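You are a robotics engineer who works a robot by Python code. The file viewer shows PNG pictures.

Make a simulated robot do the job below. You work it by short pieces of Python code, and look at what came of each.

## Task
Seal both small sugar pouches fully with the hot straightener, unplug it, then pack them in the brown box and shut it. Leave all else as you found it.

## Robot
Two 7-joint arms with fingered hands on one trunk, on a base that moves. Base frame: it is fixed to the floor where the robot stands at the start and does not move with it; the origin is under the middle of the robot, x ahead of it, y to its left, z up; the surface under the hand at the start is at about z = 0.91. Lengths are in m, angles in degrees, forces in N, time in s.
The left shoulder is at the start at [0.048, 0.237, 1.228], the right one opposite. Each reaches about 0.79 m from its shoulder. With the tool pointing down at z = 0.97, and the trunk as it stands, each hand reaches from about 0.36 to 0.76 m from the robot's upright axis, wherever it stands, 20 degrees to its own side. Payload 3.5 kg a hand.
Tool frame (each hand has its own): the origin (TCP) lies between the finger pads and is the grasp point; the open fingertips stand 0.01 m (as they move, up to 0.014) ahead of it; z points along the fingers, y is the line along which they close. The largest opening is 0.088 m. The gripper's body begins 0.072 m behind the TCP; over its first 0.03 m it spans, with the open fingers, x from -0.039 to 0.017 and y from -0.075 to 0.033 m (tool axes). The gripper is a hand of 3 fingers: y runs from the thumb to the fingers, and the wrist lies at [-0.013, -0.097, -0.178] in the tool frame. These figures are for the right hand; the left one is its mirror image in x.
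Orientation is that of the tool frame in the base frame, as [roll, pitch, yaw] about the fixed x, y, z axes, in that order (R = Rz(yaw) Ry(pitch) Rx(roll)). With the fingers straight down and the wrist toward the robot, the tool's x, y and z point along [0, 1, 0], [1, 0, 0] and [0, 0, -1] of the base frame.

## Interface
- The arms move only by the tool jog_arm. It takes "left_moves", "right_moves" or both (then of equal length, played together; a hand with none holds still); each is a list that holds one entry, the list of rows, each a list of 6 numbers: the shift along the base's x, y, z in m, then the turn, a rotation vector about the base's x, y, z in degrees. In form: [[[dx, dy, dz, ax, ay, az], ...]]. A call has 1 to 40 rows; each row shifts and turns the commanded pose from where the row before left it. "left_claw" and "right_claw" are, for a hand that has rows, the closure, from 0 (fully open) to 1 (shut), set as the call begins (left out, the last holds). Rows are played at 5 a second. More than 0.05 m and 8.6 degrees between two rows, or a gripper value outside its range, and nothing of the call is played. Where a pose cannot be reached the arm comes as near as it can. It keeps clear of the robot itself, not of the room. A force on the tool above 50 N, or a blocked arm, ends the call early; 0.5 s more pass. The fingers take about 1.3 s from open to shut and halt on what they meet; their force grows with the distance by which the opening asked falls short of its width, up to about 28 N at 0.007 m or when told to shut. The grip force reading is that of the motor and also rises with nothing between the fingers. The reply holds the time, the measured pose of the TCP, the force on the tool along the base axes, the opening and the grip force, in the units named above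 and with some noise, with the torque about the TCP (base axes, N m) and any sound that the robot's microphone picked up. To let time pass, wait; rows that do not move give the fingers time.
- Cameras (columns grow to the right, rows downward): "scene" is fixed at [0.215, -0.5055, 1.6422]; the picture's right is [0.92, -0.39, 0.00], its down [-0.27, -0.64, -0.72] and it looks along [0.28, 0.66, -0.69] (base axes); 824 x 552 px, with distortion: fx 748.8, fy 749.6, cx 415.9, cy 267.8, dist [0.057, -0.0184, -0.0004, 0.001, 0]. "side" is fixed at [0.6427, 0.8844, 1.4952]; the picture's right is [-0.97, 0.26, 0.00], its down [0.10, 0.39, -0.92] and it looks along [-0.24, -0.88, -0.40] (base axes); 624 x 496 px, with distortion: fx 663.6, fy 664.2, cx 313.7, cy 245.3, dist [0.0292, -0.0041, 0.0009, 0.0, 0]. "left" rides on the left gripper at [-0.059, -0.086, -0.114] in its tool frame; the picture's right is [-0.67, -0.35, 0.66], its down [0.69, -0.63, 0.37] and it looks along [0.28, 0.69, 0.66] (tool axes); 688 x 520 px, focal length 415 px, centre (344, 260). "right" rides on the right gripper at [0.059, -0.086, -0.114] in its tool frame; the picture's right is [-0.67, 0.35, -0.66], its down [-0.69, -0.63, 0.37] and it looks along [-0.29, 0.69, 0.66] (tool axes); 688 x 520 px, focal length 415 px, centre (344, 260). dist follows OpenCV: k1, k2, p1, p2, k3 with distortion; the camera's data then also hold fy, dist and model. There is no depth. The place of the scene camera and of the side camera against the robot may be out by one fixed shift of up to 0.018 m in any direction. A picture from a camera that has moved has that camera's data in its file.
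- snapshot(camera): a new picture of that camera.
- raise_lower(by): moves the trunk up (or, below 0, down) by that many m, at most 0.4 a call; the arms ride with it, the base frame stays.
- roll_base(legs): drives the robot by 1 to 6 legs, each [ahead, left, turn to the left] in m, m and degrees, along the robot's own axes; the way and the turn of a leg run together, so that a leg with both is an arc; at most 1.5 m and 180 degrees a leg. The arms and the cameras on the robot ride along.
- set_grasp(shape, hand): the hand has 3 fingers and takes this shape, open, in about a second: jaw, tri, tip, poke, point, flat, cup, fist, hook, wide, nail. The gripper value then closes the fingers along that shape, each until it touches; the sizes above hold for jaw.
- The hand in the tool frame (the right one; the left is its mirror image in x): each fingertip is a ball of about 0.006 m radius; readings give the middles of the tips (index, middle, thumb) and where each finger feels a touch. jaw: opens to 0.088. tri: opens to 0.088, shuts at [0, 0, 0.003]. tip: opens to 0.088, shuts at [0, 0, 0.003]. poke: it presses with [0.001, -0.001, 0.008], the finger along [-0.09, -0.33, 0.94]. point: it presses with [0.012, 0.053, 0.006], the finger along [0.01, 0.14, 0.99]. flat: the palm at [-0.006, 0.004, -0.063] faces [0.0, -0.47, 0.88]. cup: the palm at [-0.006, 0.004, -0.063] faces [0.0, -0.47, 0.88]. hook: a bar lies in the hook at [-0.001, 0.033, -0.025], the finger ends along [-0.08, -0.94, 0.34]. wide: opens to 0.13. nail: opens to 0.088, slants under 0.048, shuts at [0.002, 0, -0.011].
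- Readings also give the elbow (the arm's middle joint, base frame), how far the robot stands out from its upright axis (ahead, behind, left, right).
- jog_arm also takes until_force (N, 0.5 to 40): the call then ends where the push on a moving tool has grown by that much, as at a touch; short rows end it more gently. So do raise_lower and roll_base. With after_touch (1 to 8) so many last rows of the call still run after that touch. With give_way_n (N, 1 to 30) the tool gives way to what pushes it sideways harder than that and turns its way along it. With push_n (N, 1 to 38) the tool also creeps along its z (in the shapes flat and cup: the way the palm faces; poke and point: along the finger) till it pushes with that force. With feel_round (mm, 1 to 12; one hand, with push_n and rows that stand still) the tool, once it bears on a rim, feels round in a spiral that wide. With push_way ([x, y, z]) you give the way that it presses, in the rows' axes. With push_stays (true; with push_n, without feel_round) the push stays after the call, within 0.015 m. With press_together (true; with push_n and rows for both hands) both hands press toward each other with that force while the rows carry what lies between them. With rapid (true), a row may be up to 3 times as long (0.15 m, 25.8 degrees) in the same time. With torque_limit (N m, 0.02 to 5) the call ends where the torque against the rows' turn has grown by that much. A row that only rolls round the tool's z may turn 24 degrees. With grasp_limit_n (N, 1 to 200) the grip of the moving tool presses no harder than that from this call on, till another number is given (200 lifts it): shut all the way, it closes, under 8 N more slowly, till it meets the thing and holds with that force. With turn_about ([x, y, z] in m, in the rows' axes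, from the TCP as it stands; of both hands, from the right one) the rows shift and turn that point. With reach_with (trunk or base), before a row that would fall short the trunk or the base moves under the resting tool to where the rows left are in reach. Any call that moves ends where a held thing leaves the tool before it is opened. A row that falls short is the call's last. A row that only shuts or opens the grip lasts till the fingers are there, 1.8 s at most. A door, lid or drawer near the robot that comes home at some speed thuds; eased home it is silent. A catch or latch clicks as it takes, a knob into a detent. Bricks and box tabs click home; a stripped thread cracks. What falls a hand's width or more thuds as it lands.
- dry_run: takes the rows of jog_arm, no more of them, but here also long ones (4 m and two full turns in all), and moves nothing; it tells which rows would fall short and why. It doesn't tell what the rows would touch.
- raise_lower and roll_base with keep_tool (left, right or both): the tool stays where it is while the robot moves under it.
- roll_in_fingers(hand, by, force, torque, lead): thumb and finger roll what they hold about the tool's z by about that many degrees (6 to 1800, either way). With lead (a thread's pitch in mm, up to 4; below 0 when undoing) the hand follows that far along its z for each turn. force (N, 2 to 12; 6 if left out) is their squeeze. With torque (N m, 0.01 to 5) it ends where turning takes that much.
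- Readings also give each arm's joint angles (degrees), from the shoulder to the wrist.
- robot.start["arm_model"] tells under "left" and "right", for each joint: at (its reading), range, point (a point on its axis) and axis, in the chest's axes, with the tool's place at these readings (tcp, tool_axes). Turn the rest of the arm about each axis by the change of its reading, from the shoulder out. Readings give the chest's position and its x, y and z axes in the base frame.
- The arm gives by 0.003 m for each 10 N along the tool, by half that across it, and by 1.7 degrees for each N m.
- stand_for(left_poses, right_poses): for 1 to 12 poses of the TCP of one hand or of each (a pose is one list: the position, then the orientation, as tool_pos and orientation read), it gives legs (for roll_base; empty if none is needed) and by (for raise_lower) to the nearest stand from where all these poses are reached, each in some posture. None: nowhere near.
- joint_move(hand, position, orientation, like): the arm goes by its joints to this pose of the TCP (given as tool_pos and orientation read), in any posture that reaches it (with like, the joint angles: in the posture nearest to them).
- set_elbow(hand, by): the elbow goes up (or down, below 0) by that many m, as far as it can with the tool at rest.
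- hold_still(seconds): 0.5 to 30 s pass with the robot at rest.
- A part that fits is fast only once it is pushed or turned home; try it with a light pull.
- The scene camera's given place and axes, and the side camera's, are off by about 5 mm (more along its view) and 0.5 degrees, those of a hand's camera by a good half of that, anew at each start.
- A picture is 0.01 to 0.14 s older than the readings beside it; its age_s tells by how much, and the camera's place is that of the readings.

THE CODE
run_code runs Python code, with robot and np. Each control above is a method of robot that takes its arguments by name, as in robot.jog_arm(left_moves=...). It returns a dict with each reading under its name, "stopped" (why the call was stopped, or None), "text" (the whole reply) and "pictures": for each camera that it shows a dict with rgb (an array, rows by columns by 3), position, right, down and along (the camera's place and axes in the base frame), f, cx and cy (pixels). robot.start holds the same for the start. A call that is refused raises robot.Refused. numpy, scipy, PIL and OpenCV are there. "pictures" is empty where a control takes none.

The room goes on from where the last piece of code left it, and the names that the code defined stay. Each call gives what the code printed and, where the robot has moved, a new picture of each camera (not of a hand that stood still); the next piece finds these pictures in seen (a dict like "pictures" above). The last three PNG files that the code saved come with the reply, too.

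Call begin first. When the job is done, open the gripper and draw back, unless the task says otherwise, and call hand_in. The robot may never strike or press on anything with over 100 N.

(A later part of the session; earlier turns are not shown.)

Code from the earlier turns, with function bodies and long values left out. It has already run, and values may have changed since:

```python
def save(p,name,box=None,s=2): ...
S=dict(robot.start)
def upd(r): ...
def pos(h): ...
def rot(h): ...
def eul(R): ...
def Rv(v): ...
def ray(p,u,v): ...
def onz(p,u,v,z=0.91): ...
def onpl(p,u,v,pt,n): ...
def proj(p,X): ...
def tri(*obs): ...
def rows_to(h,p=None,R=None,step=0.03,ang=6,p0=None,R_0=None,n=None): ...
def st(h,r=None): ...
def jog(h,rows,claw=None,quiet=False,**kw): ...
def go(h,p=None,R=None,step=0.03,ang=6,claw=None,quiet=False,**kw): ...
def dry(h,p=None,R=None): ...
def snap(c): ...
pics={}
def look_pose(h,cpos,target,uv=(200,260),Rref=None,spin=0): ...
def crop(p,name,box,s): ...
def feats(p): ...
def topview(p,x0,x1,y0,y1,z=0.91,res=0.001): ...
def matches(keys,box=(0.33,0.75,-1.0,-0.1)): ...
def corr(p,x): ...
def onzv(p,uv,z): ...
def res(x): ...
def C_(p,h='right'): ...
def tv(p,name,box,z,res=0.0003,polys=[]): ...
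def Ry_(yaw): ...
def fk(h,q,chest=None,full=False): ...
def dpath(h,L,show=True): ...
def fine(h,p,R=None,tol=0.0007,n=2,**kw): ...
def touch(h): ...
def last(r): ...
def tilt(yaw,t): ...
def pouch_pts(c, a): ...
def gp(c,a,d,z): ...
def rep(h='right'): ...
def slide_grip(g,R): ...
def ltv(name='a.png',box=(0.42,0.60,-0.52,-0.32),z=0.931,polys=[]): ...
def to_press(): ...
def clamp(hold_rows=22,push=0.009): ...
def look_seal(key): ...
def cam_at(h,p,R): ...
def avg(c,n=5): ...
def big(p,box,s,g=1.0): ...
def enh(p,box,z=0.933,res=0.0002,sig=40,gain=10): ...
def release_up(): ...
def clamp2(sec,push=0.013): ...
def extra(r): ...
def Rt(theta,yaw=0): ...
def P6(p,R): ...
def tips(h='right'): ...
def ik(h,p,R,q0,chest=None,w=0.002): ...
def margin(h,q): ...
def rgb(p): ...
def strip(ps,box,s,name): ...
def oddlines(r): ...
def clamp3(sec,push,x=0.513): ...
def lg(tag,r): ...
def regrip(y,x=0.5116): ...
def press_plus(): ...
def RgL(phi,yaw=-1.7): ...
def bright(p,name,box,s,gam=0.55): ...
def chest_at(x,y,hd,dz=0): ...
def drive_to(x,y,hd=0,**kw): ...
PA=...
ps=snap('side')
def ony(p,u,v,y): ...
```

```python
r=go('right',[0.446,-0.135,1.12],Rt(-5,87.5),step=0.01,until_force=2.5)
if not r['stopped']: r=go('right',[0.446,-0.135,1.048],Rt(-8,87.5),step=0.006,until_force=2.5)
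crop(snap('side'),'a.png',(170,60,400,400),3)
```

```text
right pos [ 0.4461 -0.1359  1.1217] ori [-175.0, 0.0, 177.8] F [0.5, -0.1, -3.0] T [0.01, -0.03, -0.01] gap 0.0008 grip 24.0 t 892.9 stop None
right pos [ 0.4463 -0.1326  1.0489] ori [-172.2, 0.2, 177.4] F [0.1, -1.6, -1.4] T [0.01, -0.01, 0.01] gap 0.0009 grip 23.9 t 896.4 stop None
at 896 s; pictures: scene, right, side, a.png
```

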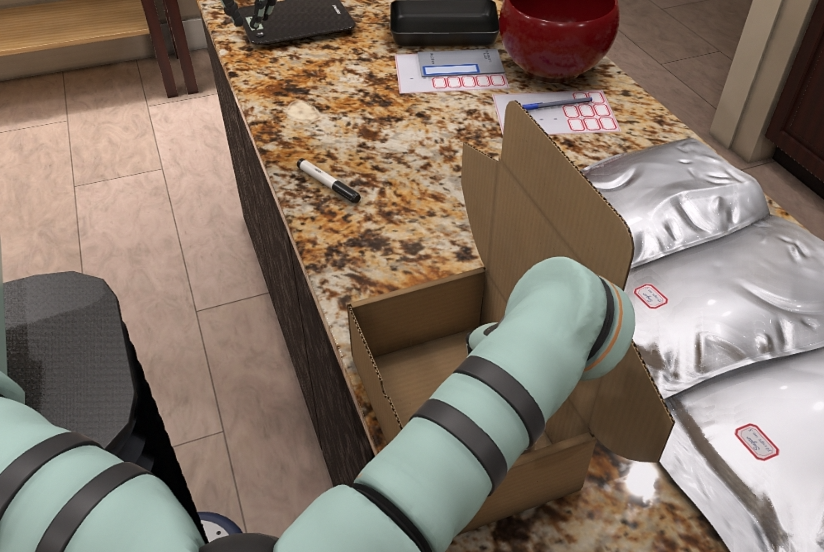

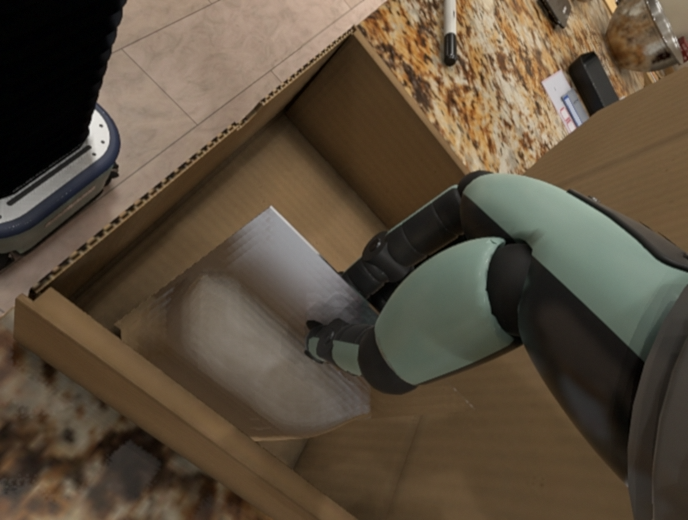

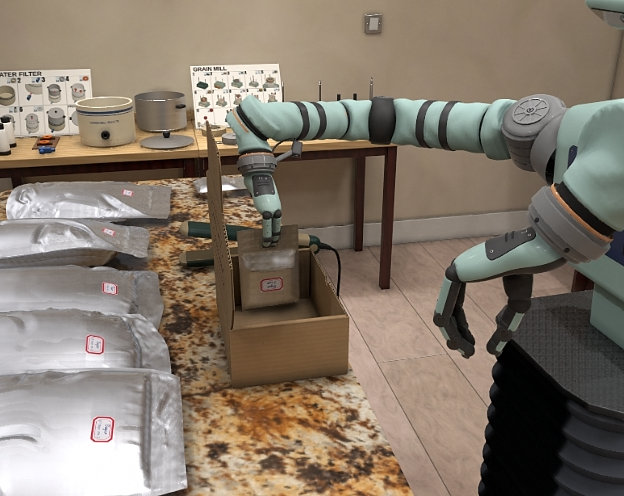

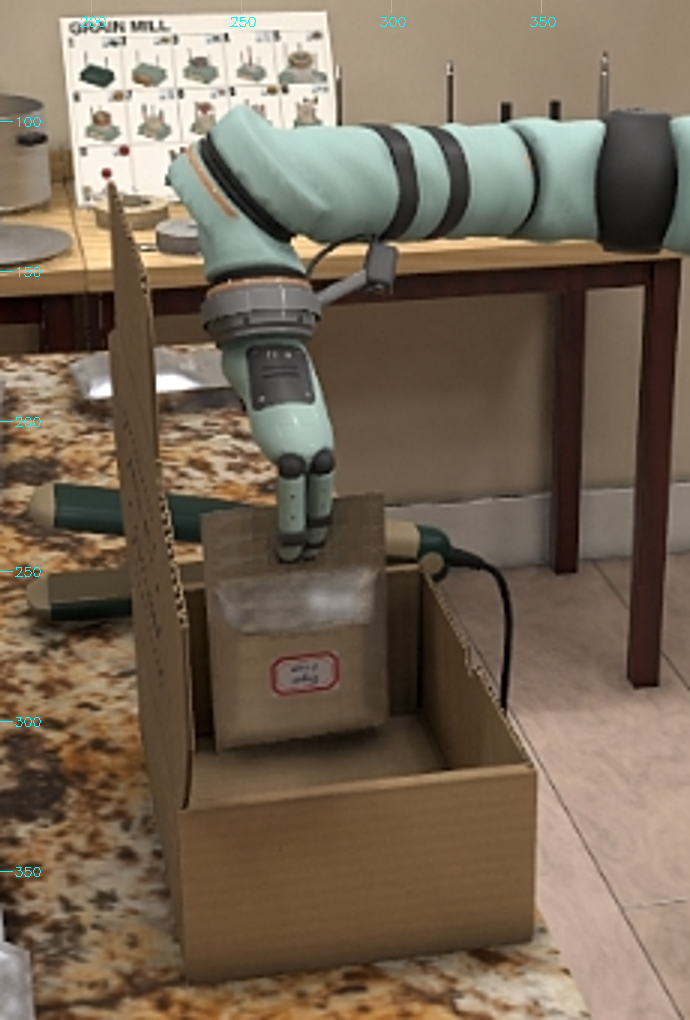

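```python
r=go('right',[0.446,-0.128,1.044],Rt(-28,87.5),step=0.004,ang=3,until_force=3)
r=go('right',[0.447,-0.105,1.032],Rt(-33,87.5),step=0.004,ang=3,until_force=4)
print(S['right_touch'])
crop(snap('side'),'a.png',(170,60,400,400),3)
```

```text
right pos [ 0.4456 -0.1283  1.0426] ori [-151.9, 0.3, 177.5] F [0.0, -0.1, -1.9] T [0.12, -0.02, 0.02] gap 0.0009 grip 24.5 t 898.3 stop None
right pos [ 0.4477 -0.1051  1.0317] ori [-146.9, -0.5, 177.8] F [-0.5, 1.4, -0.4] T [0.06, -0.02, -0.04] gap 0.0013 grip 23.9 t 900.3 stop None
[[0.0052, -0.0016, 0.0025], [-0.0045, -0.0024, 0.0043], [-0.0004, -0.0036, 0.0005]]
at 900 s; pictures: scene, right, side, a.png
```

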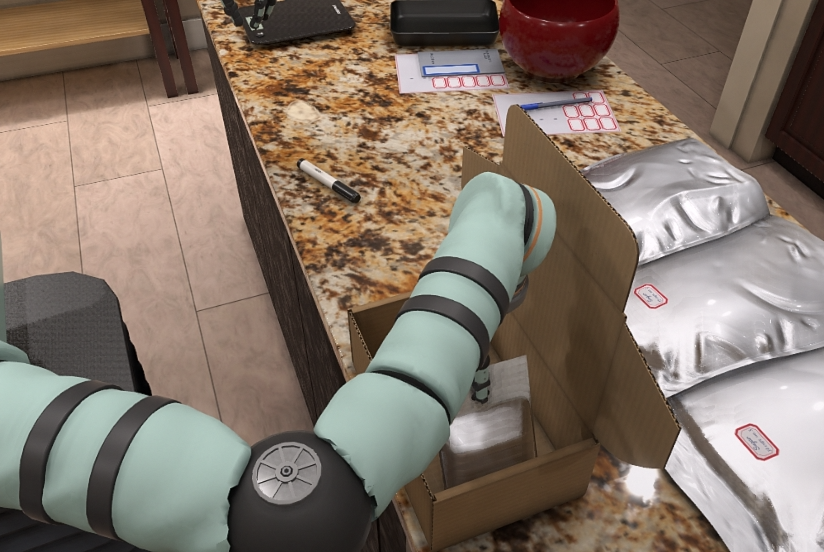

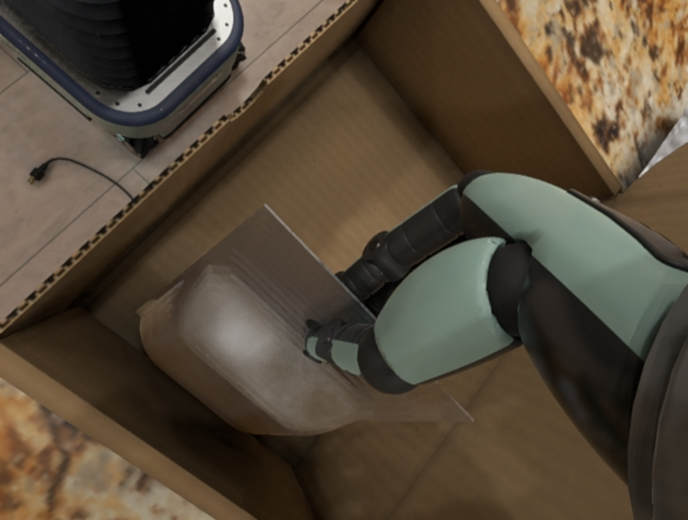

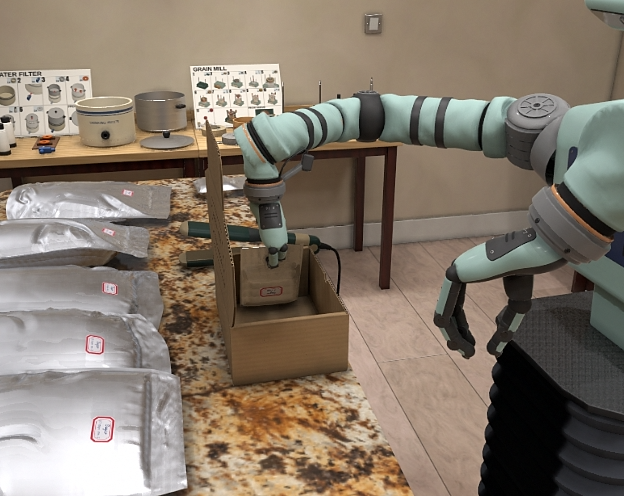

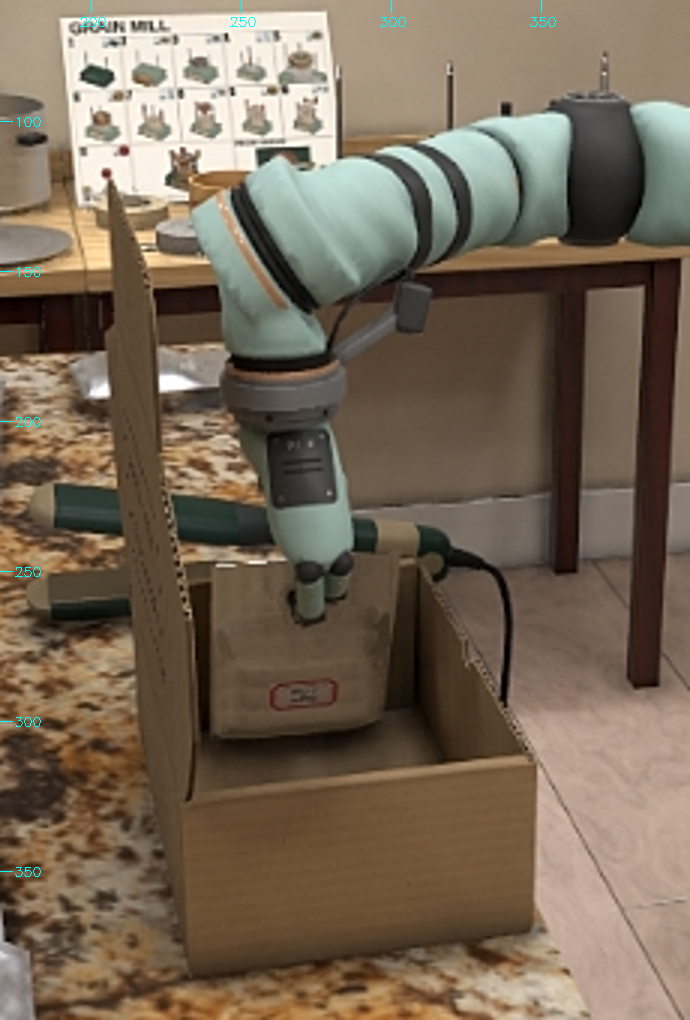

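```python
r=go('right',[0.448,-0.072,1.008],Rt(-42,87.5),step=0.004,ang=3,until_force=4)
if not r['stopped']: r=go('right',[0.448,-0.052,0.982],Rt(-48,87.5),step=0.004,ang=3,until_force=4)
print(S['right_touch'])
crop(snap('side'),'a.png',(170,60,400,400),3)
```

```text
right pos [ 0.447  -0.072   1.0089] ori [-138.0, 0.1, 177.5] F [0.0, 0.1, -0.5] T [0.02, -0.05, 0.01] gap 0.0001 grip 24.1 t 903.0 stop None
right pos [ 0.4468 -0.0524  0.9815] ori [-132.1, -0.1, 177.4] F [0.4, -0.4, -1.7] T [-0.03, -0.02, 0.02] gap 0.0007 grip 24.3 t 905.3 stop None
[[0.0053, -0.0019, 0.0019], [-0.0076, -0.0008, 0.001], [-0.0001, -0.0035, 0.0019]]
at 905 s; pictures: scene, right, side, a.png
```

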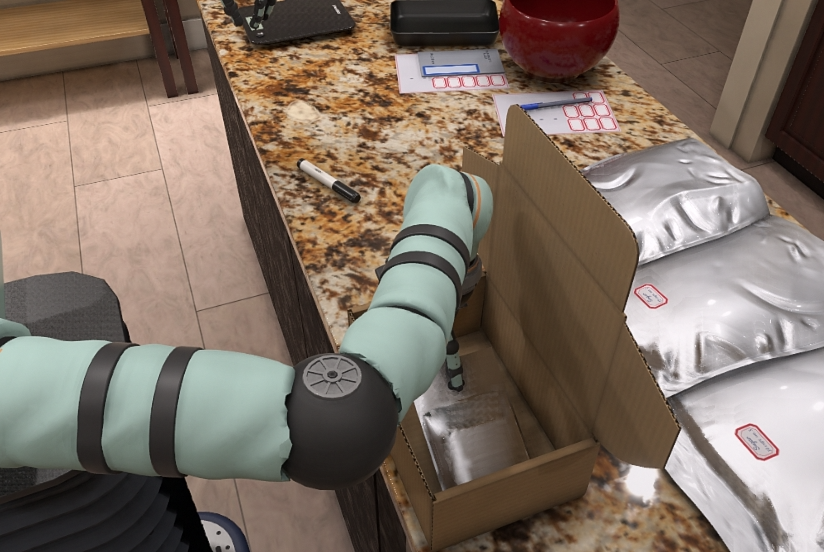

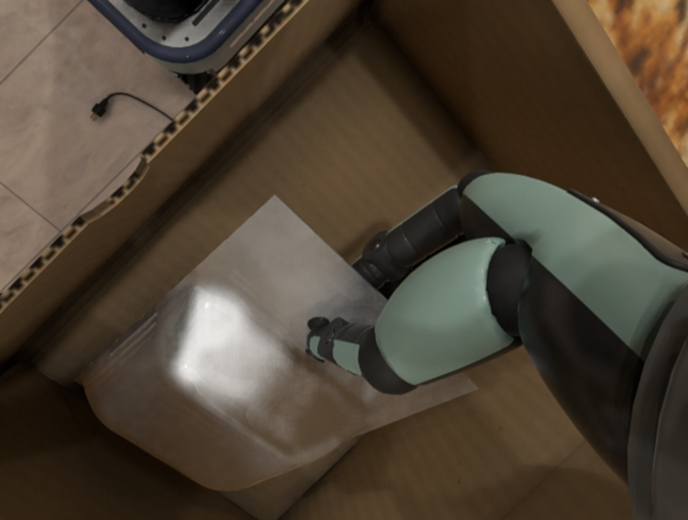

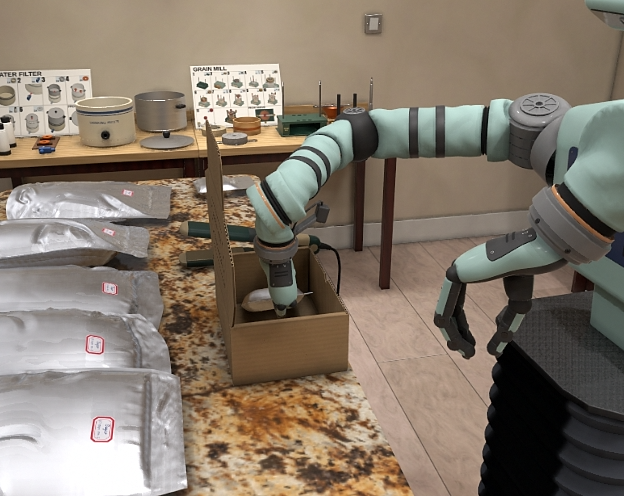

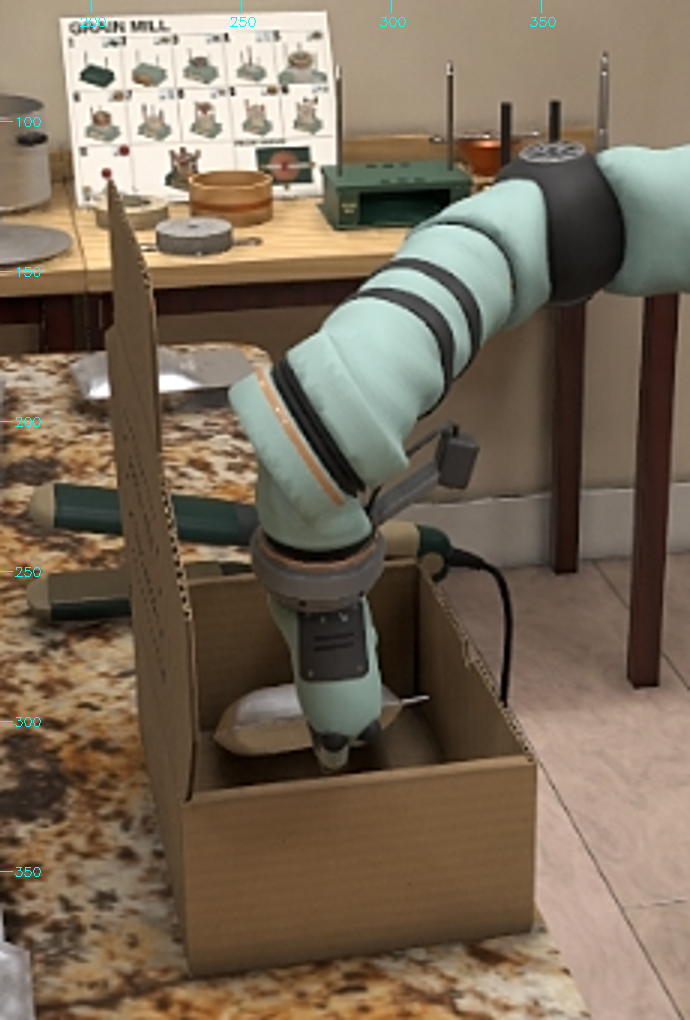

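```python
r=go('right',[0.448,-0.048,0.964],Rt(-50,87.5),step=0.004,ang=3,until_force=3)
r=jog('right',[[0]*6]*2,claw=0.8); print(oddlines(r))
r=jog('right',[[0]*6]*2,claw=0.55); print(oddlines(r),S['right_touch'],tips('right'))
```

```text
right pos [ 0.4483 -0.049   0.9642] ori [-129.9, 0.4, 177.6] F [0.1, 0.8, -0.1] T [-0.06, 0.0, 0.01] gap 0.0 grip 23.7 t 907.5 stop None
right pos [ 0.4482 -0.0492  0.9644] ori [-129.9, 0.5, 177.6] F [-0.6, -0.7, -0.9] T [0.01, -0.01, -0.02] gap 0.0201 grip 0.1 t 909.2 stop None
[]
right pos [ 0.4482 -0.0492  0.9644] ori [-129.9, 0.5, 177.6] F [-0.2, 0.6, 0.0] T [0.01, 0.04, -0.01] gap 0.0414 grip 0.2 t 910.6 stop None
[] [[0.0061, 0.0276, -0.0192], None, None] [[ 0.4443 -0.0344  0.9418]
 [ 0.4577 -0.0353  0.9424]
 [ 0.4467 -0.0681  0.9836]]
at 911 s; pictures: scene, right, side
```

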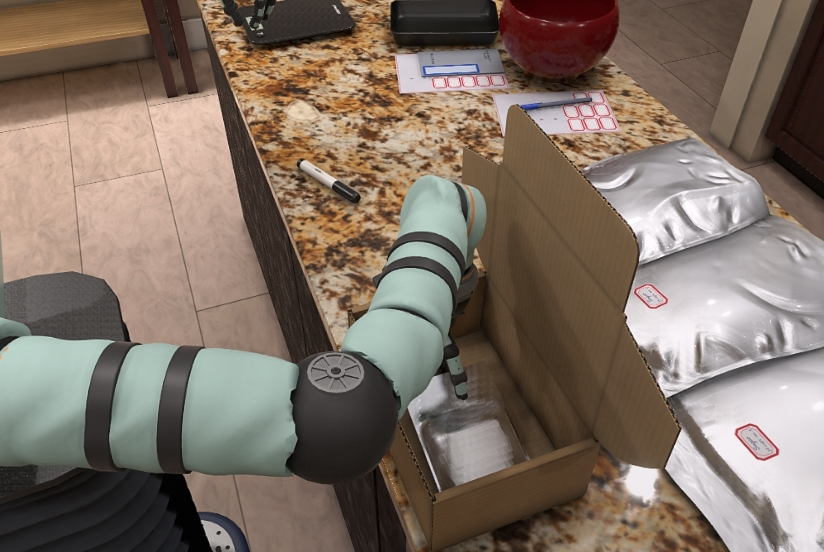

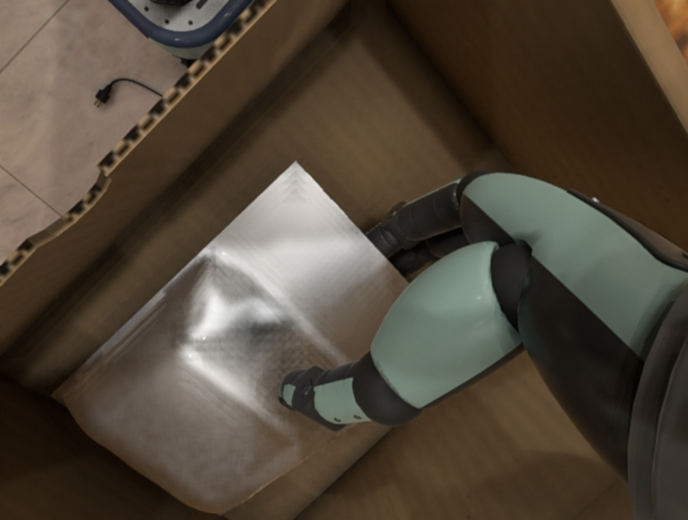

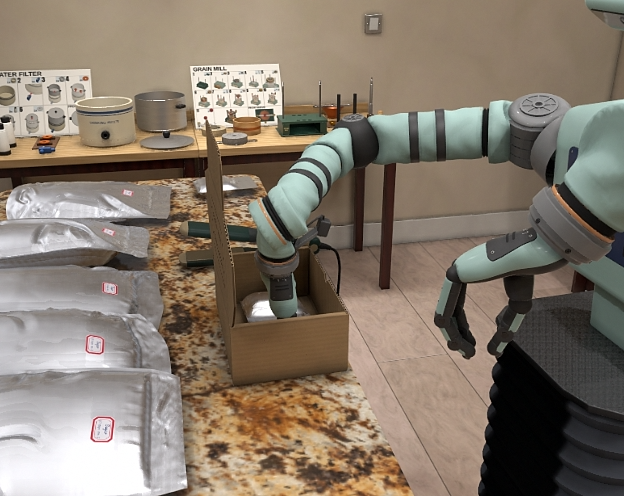

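```python
r=go('right',[0.448,-0.031,0.961],Rt(-17,87.5),step=0.004,ang=3,until_force=3); print(oddlines(r),S['right_touch'],tips('right'))
save(snap('right'),'a.png')
if not r['stopped']:
    r=go('right',[0.446,-0.031,1.0],Rt(-17,87.5),step=0.006,ang=3,until_force=2.5); print(oddlines(r))
```

```text
right pos [ 0.4498 -0.0318  0.96  ] ori [-162.8, -0.3, 177.4] F [-0.4, 0.9, 0.3] T [0.02, -0.02, -0.01] gap 0.0405 grip 0.1 t 914.1 stop None
[] [[0.0061, 0.0276, -0.0192], None, None] [[ 0.4462 -0.0084  0.95  ]
 [ 0.46   -0.0068  0.9498]
 [ 0.4481 -0.0581  0.9659]]
right pos [ 0.4446 -0.0282  0.9999] ori [-163.3, 0.0, 177.5] F [0.9, 1.1, 0.2] T [-0.03, -0.01, -0.03] gap 0.0405 grip 0.0 t 916.1 stop None
[]
at 916 s; pictures: scene, right, side, a.png
```

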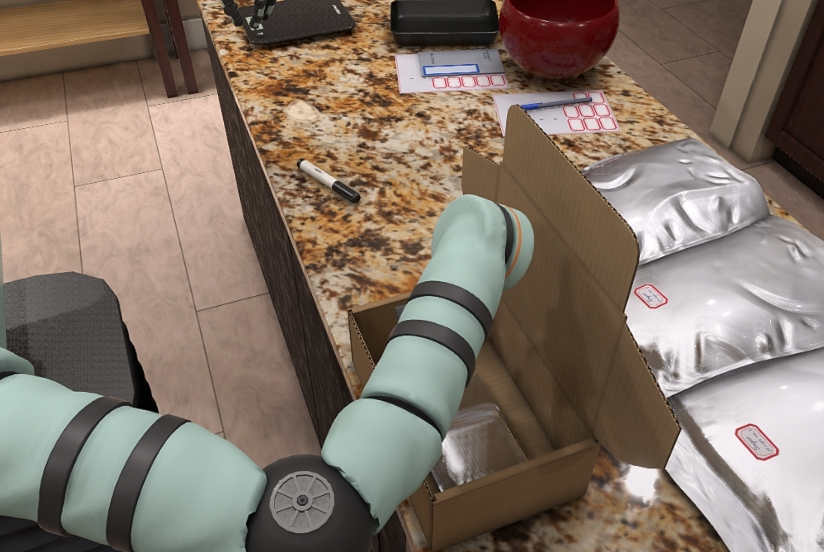

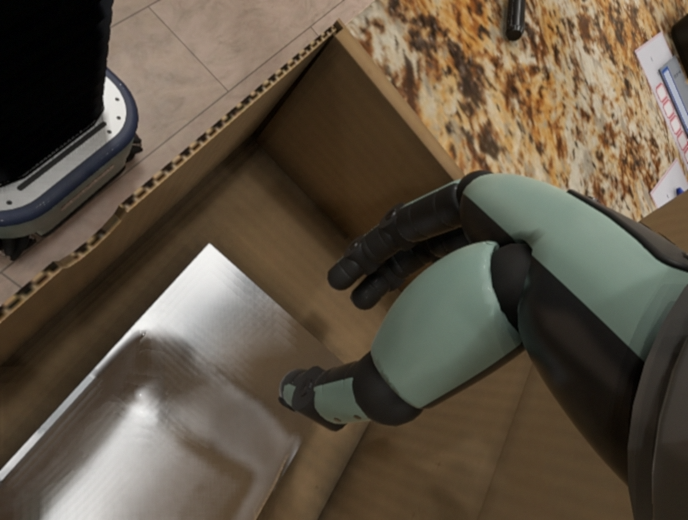

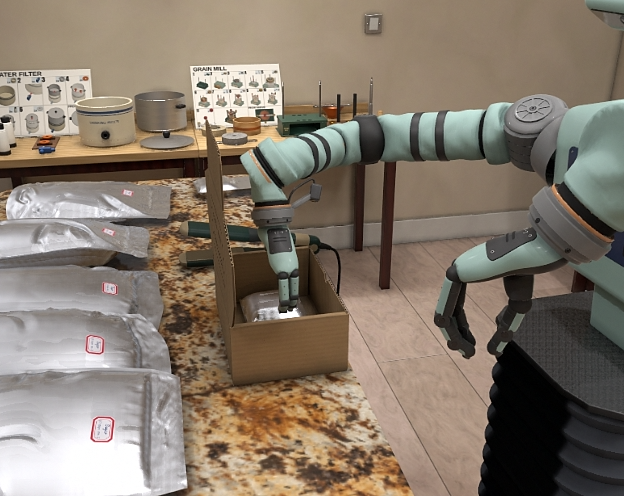

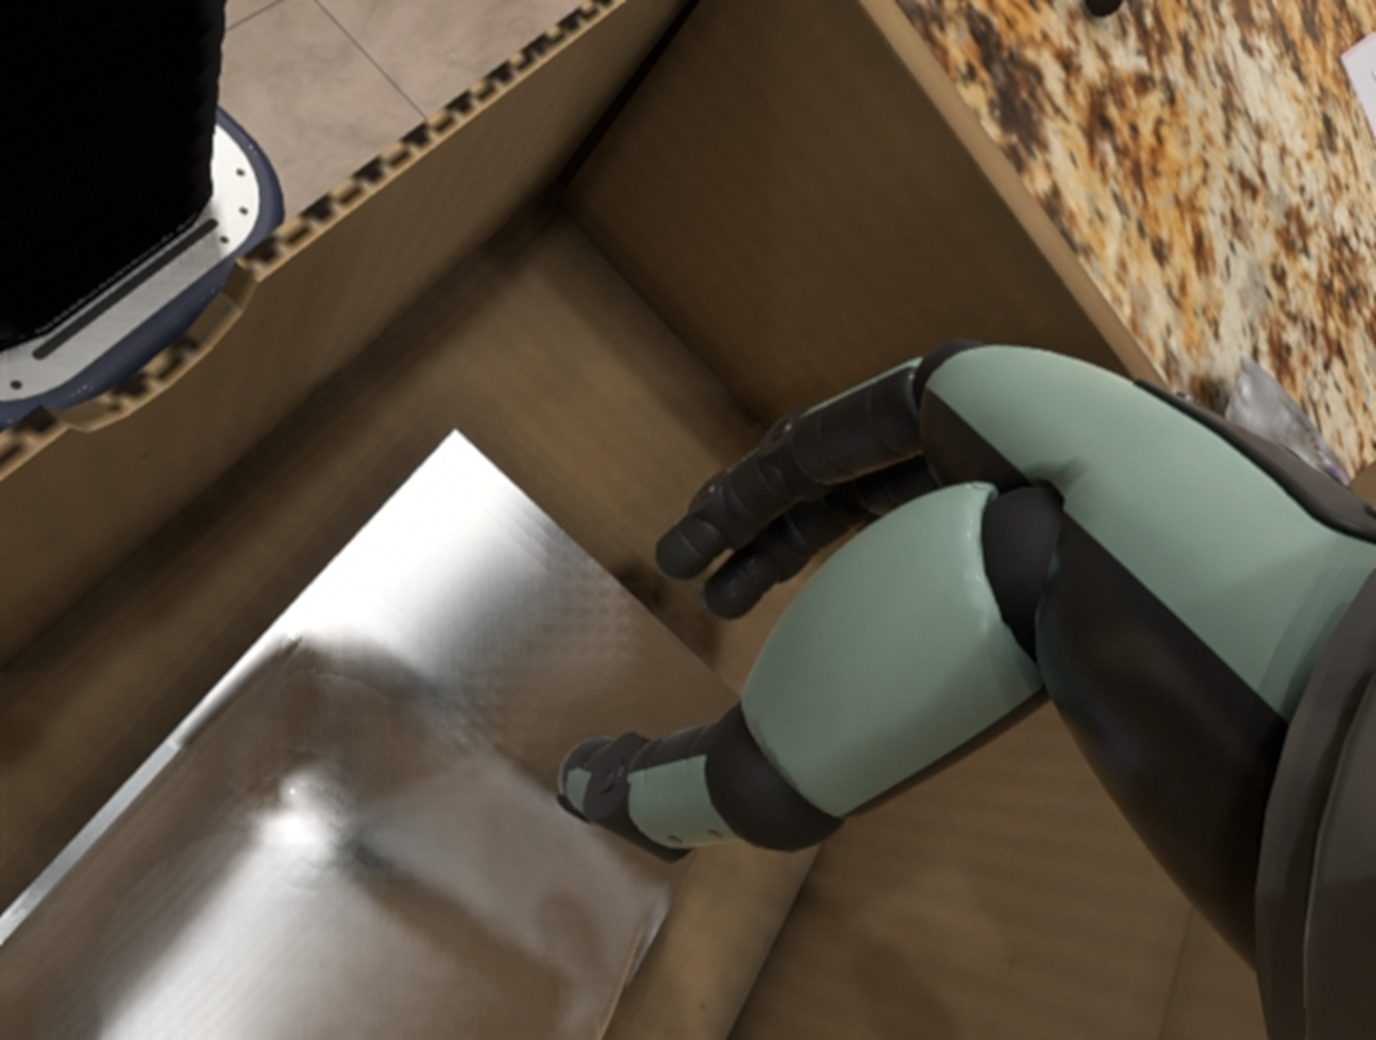

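```python
go('right',[0.44,-0.05,1.12],Rt(-10,87.5),step=0.015,quiet=True)
go('right',[0.42,-0.13,1.17],Rt(0,45),quiet=True)
go('right',[0.41,-0.16,1.17],Rt(0,0))
pr=avg('right',3); pics['box1']=pr; tv(C_(pr),'a.png',(0.33,0.58,-0.22,0.10),0.935,0.0004)
sc=snap('scene'); tv(sc,'b.png',(0.33,0.58,-0.22,0.10),1.009,0.0004)
drive_to(-0.27,0.175); drive_to(-0.27,-0.58); st('right'); st('left')
```

```text
right pos [ 0.4092 -0.1623  1.1701] ori [-179.8, 0.3, 89.8] F [-0.2, -0.2, -0.5] T [-0.03, 0.01, -0.01] gap 0.0405 grip 0.1 t 922.3 stop None
base [-0.2672, 0.1747, -0.2] None []
base [-0.2594, -0.5673, 0.2] None []
right pos [ 0.1944 -0.8996  1.1708] ori [180.0, -0.1, 90.2] F [0.5, -0.1, -0.4] T [-0.01, -0.02, 0.0] gap 0.0405 grip 0.0 t 929.0 stop None
left pos [ 0.1609 -0.2877  1.1897] ori [-179.7, -0.1, 60.3] F [0.4, 0.3, -0.1] T [0.01, 0.01, 0.04] gap 0.0082 grip 0.1 t 929.0 stop None
at 929 s; pictures: scene, right, left, side, a.png, b.png
```

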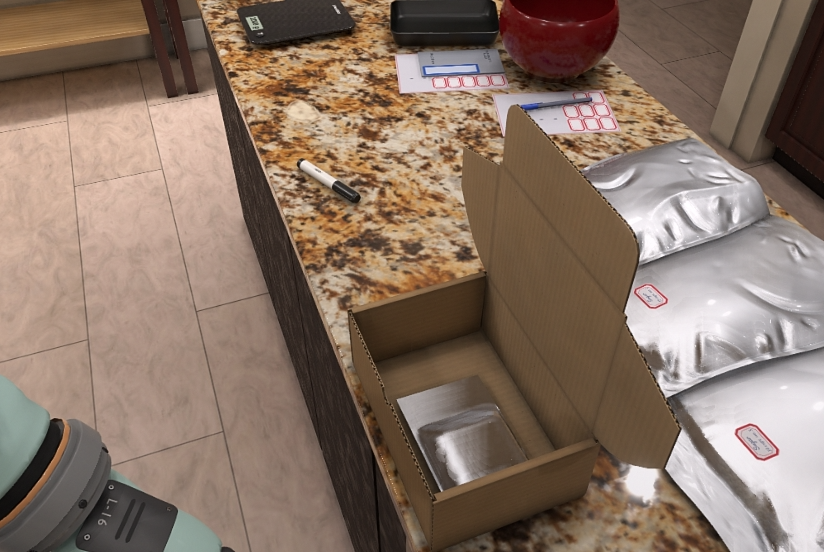

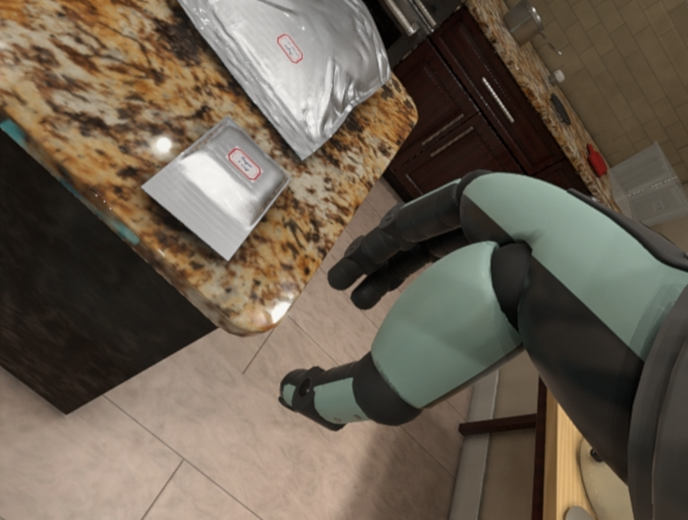

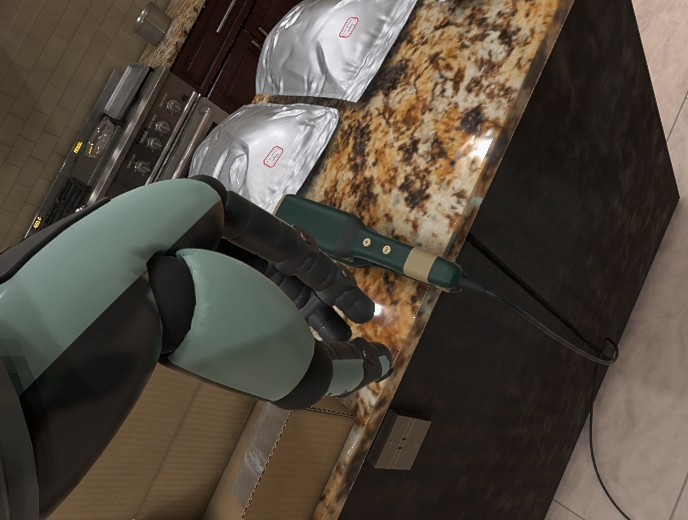

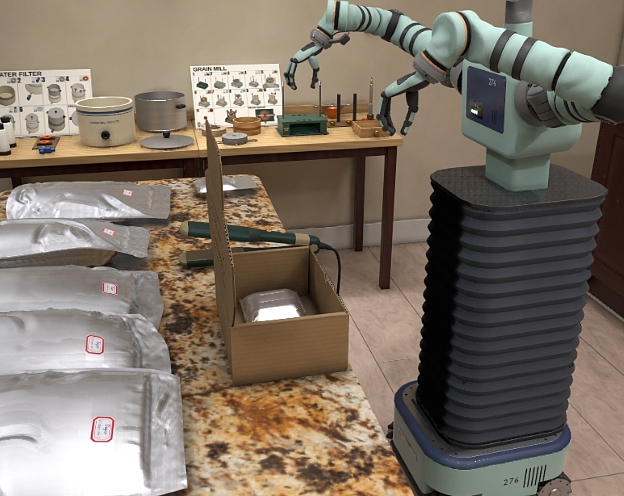

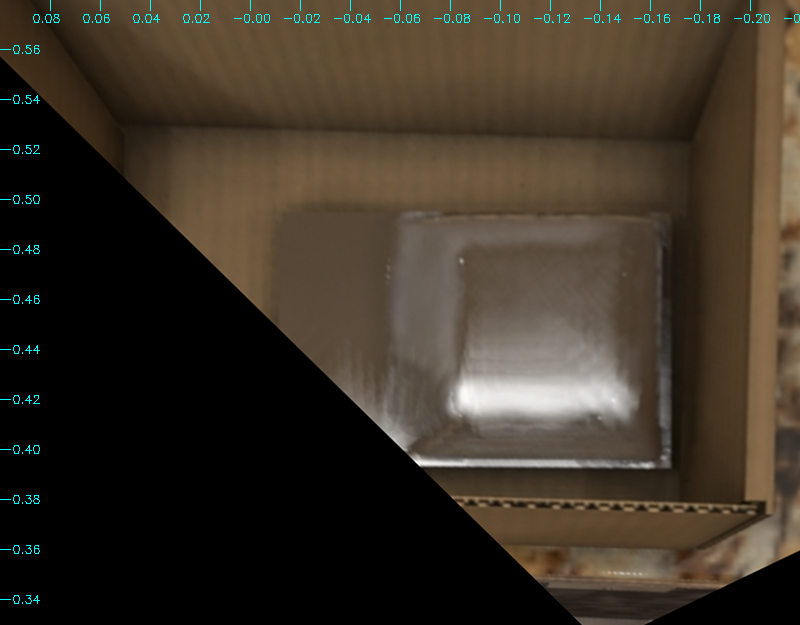

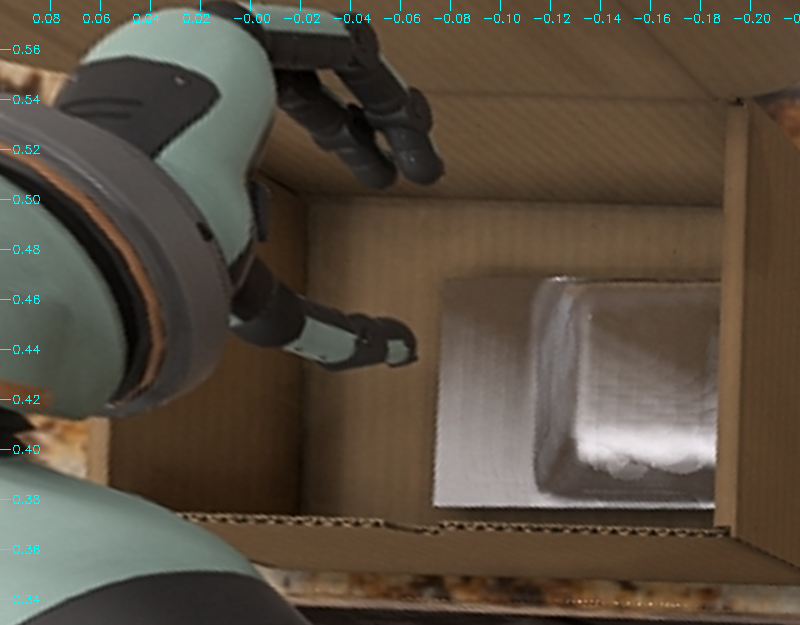

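```python
r=upd(robot.raise_lower(by=-0.07))
go('right',[0.30,-0.88,1.10],Rt(0),quiet=True)
pr=avg('right',3); tv(C_(pr),'a.png',(0.30,0.56,-0.92,-0.72),0.932,0.0003)
```

```text
at 932 s; pictures: scene, right, left, side, a.png
```

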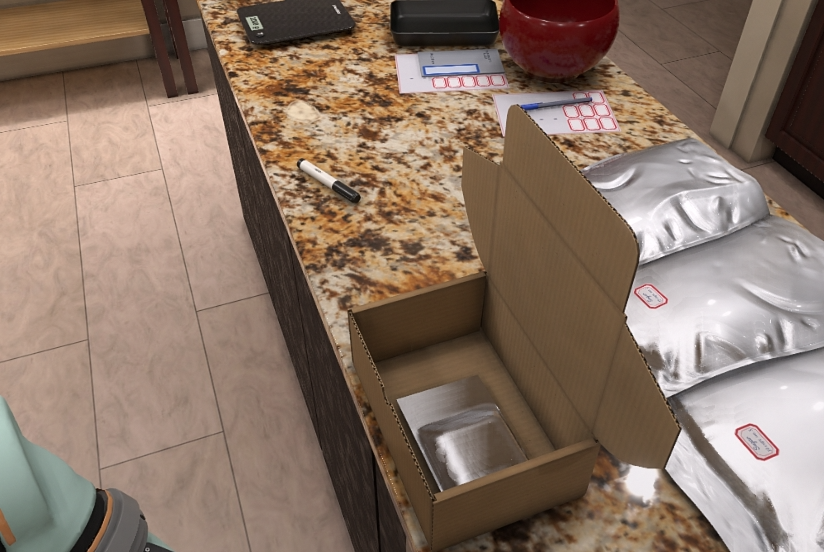

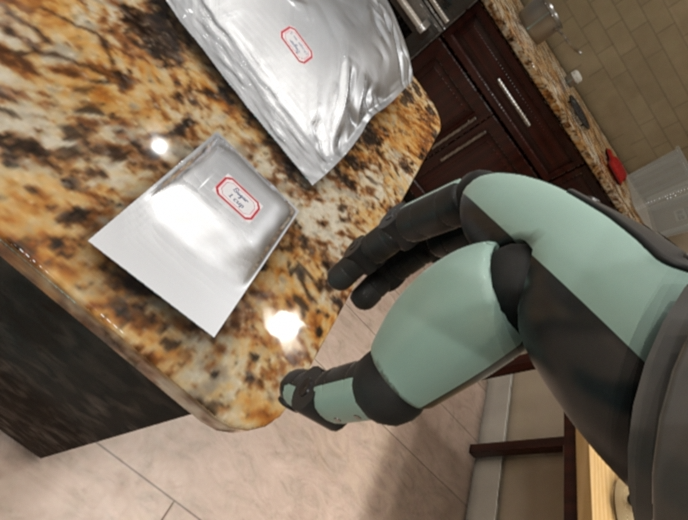

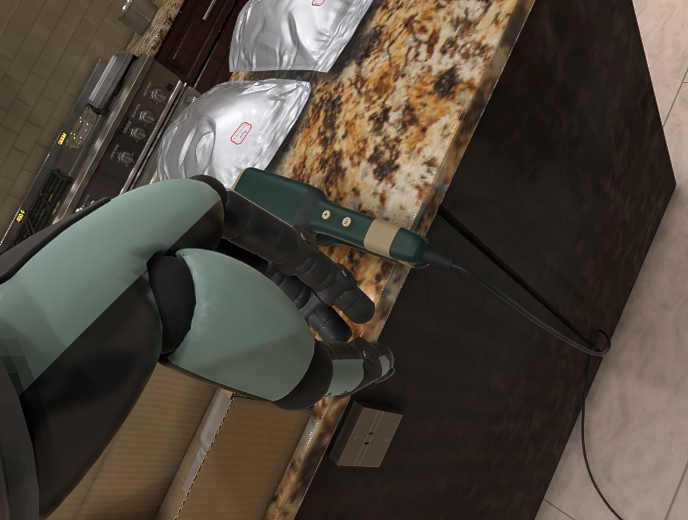

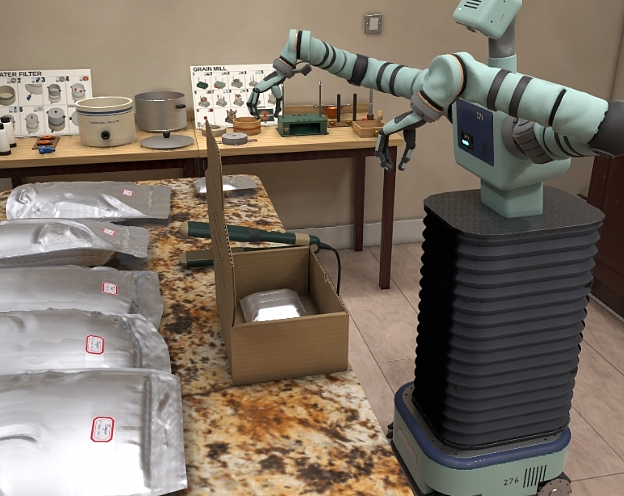

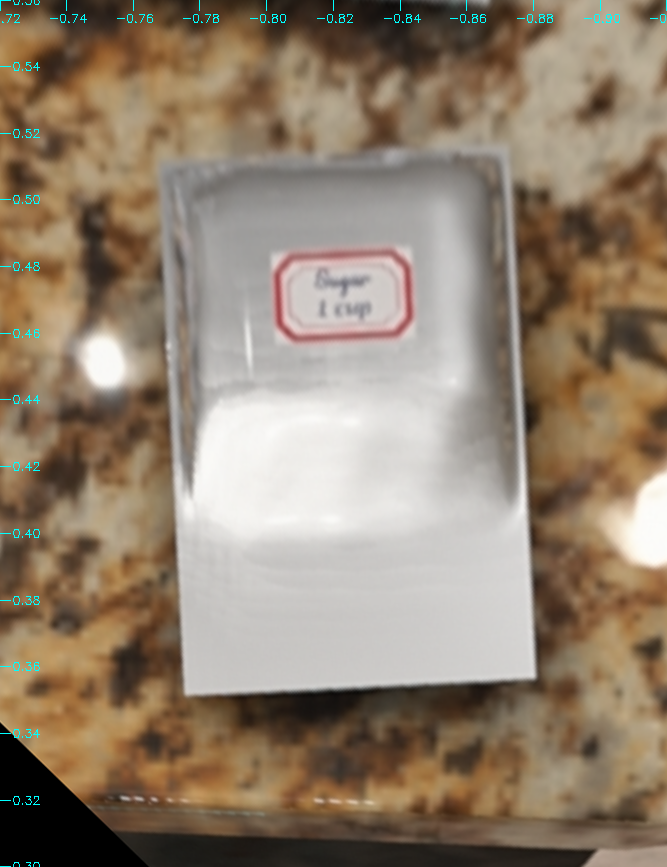

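```python
Y=-0.8265; XE=0.354; yw=2.5
PK=[([0.27,Y,0.99],Rt(55,yw)),([0.32,Y-0.002,0.9355],Rt(61,yw)),([XE+0.026,Y,0.935],Rt(61,yw)),([XE+0.035,Y,0.97],Rt(55,yw)),([0.42,Y,1.01],Rt(38,yw)),([0.435,Y,1.075],Rt(12,yw))]
r=dpath('right',PK)
if r['text'].startswith('every'):
    jog('right',[[0]*6]*2,claw=0.79,grasp_limit_n=200,quiet=True)
    go('right',*PK[0],quiet=True); go('right',*PK[1],step=0.015); fine('right',*PK[1])
    r=go('right',*PK[2],step=0.005,until_force=2)
    print(tips('right'))
```

```text
11 every row is in reach
right pos [ 0.3197 -0.8284  0.9356] ori [119.0, 0.4, 92.7] F [0.3, 0.0, 0.3] T [0.0, 0.03, -0.03] gap 0.0168 grip 0.1 t 937.2 stop None
right pos [ 0.3195 -0.829   0.9358] ori [119.0, 0.0, 92.2] F [0.6, -0.1, -0.1] T [0.0, 0.0, 0.0] gap 0.0168 grip 0.0 t 938.3 stop None
right pos [ 0.3812 -0.8239  0.9333] ori [118.9, 0.0, 92.7] F [0.6, -0.4, -0.1] T [-0.03, 0.0, -0.02] gap 0.0168 grip 0.1 t 941.2 stop None
[[ 0.3912 -0.8185  0.9452]
 [ 0.3915 -0.832   0.945 ]
 [ 0.3761 -0.8242  0.9181]]
at 941 s; pictures: scene, right, side
```

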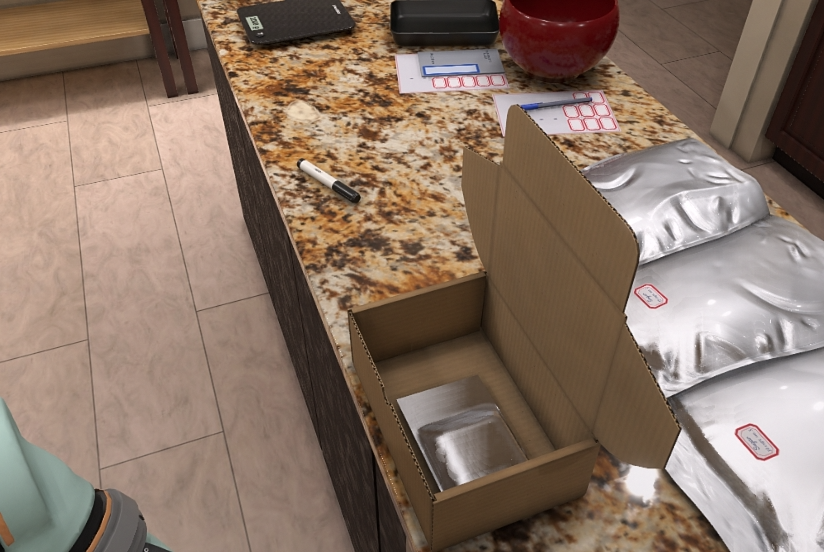

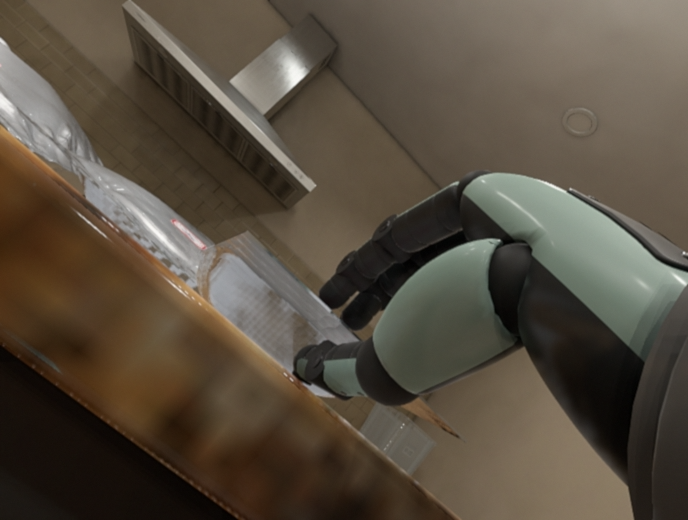

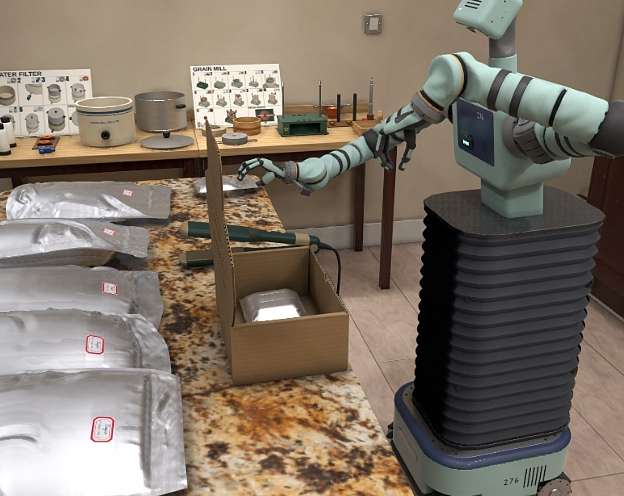

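```python
jog('right',[[0,-0.001,0.0005,0,0,0]]*2,quiet=True)
r=jog('right',[[0,0,0.0005,0,0,0]]*4+[[0]*6]*2,claw=1.0,grasp_limit_n=24); print(S['right_touch'])
for P_,R_ in [([XE+0.032,Y,0.967],Rt(55,yw)),([0.413,Y,1.01],Rt(38,yw)),([0.435,Y,1.045],Rt(22,yw)),([0.43,Y+0.01,1.075],Rt(12,yw))]:
    r=go('right',P_,R_,step=0.008,ang=3); print('   ',S['right_touch'],oddlines(r))
    if r['stopped']: break
```

```text
right pos [ 0.3803 -0.828   0.9393] ori [118.0, -0.1, 92.4] F [1.7, -0.5, 3.1] T [0.05, -0.44, -0.05] gap 0.0046 grip 24.1 t 944.1 stop None
[[0.0046, 0.0014, 0.0042], [-0.0018, 0.0031, 0.008], [0.0009, -0.0123, -0.0218]]
right pos [ 0.3872 -0.826   0.9657] ori [125.7, -0.1, 92.7] F [0.2, -0.8, -0.1] T [0.0, -0.07, 0.02] gap 0.0028 grip 24.1 t 945.3 stop None
    [[0.005, -0.001, 0.0037], [-0.0052, 0.0002, 0.0063], [0.0011, -0.0032, -0.0005]] []
right pos [ 0.412  -0.8257  1.0089] ori [142.1, 0.2, 92.9] F [1.3, -0.6, -1.1] T [0.01, -0.01, -0.02] gap 0.0027 grip 24.3 t 947.1 stop None
    [[0.0054, -0.0019, 0.0015], [-0.0071, -0.0018, 0.0016], [0.0002, -0.003, 0.0011]] []
right pos [ 0.4343 -0.8261  1.0427] ori [158.2, 0.2, 92.5] F [-0.7, -1.5, -2.1] T [0.0, 0.03, -0.02] gap 0.0025 grip 24.3 t 948.8 stop None
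    [[0.0054, -0.0005, 0.0012], [-0.0075, -0.0017, -0.0005], [0.001, -0.0034, 0.0007]] []
right pos [ 0.4315 -0.8172  1.0773] ori [167.9, -0.3, 92.0] F [-1.0, 0.0, -2.8] T [0.04, 0.03, 0.01] gap 0.0025 grip 24.1 t 950.2 stop None
    [[0.0049, -0.001, 0.0009], [-0.0063, -0.0004, 0.0014], [0.0005, -0.002, 0.0005]] []
at 950 s; pictures: scene, right, side
```

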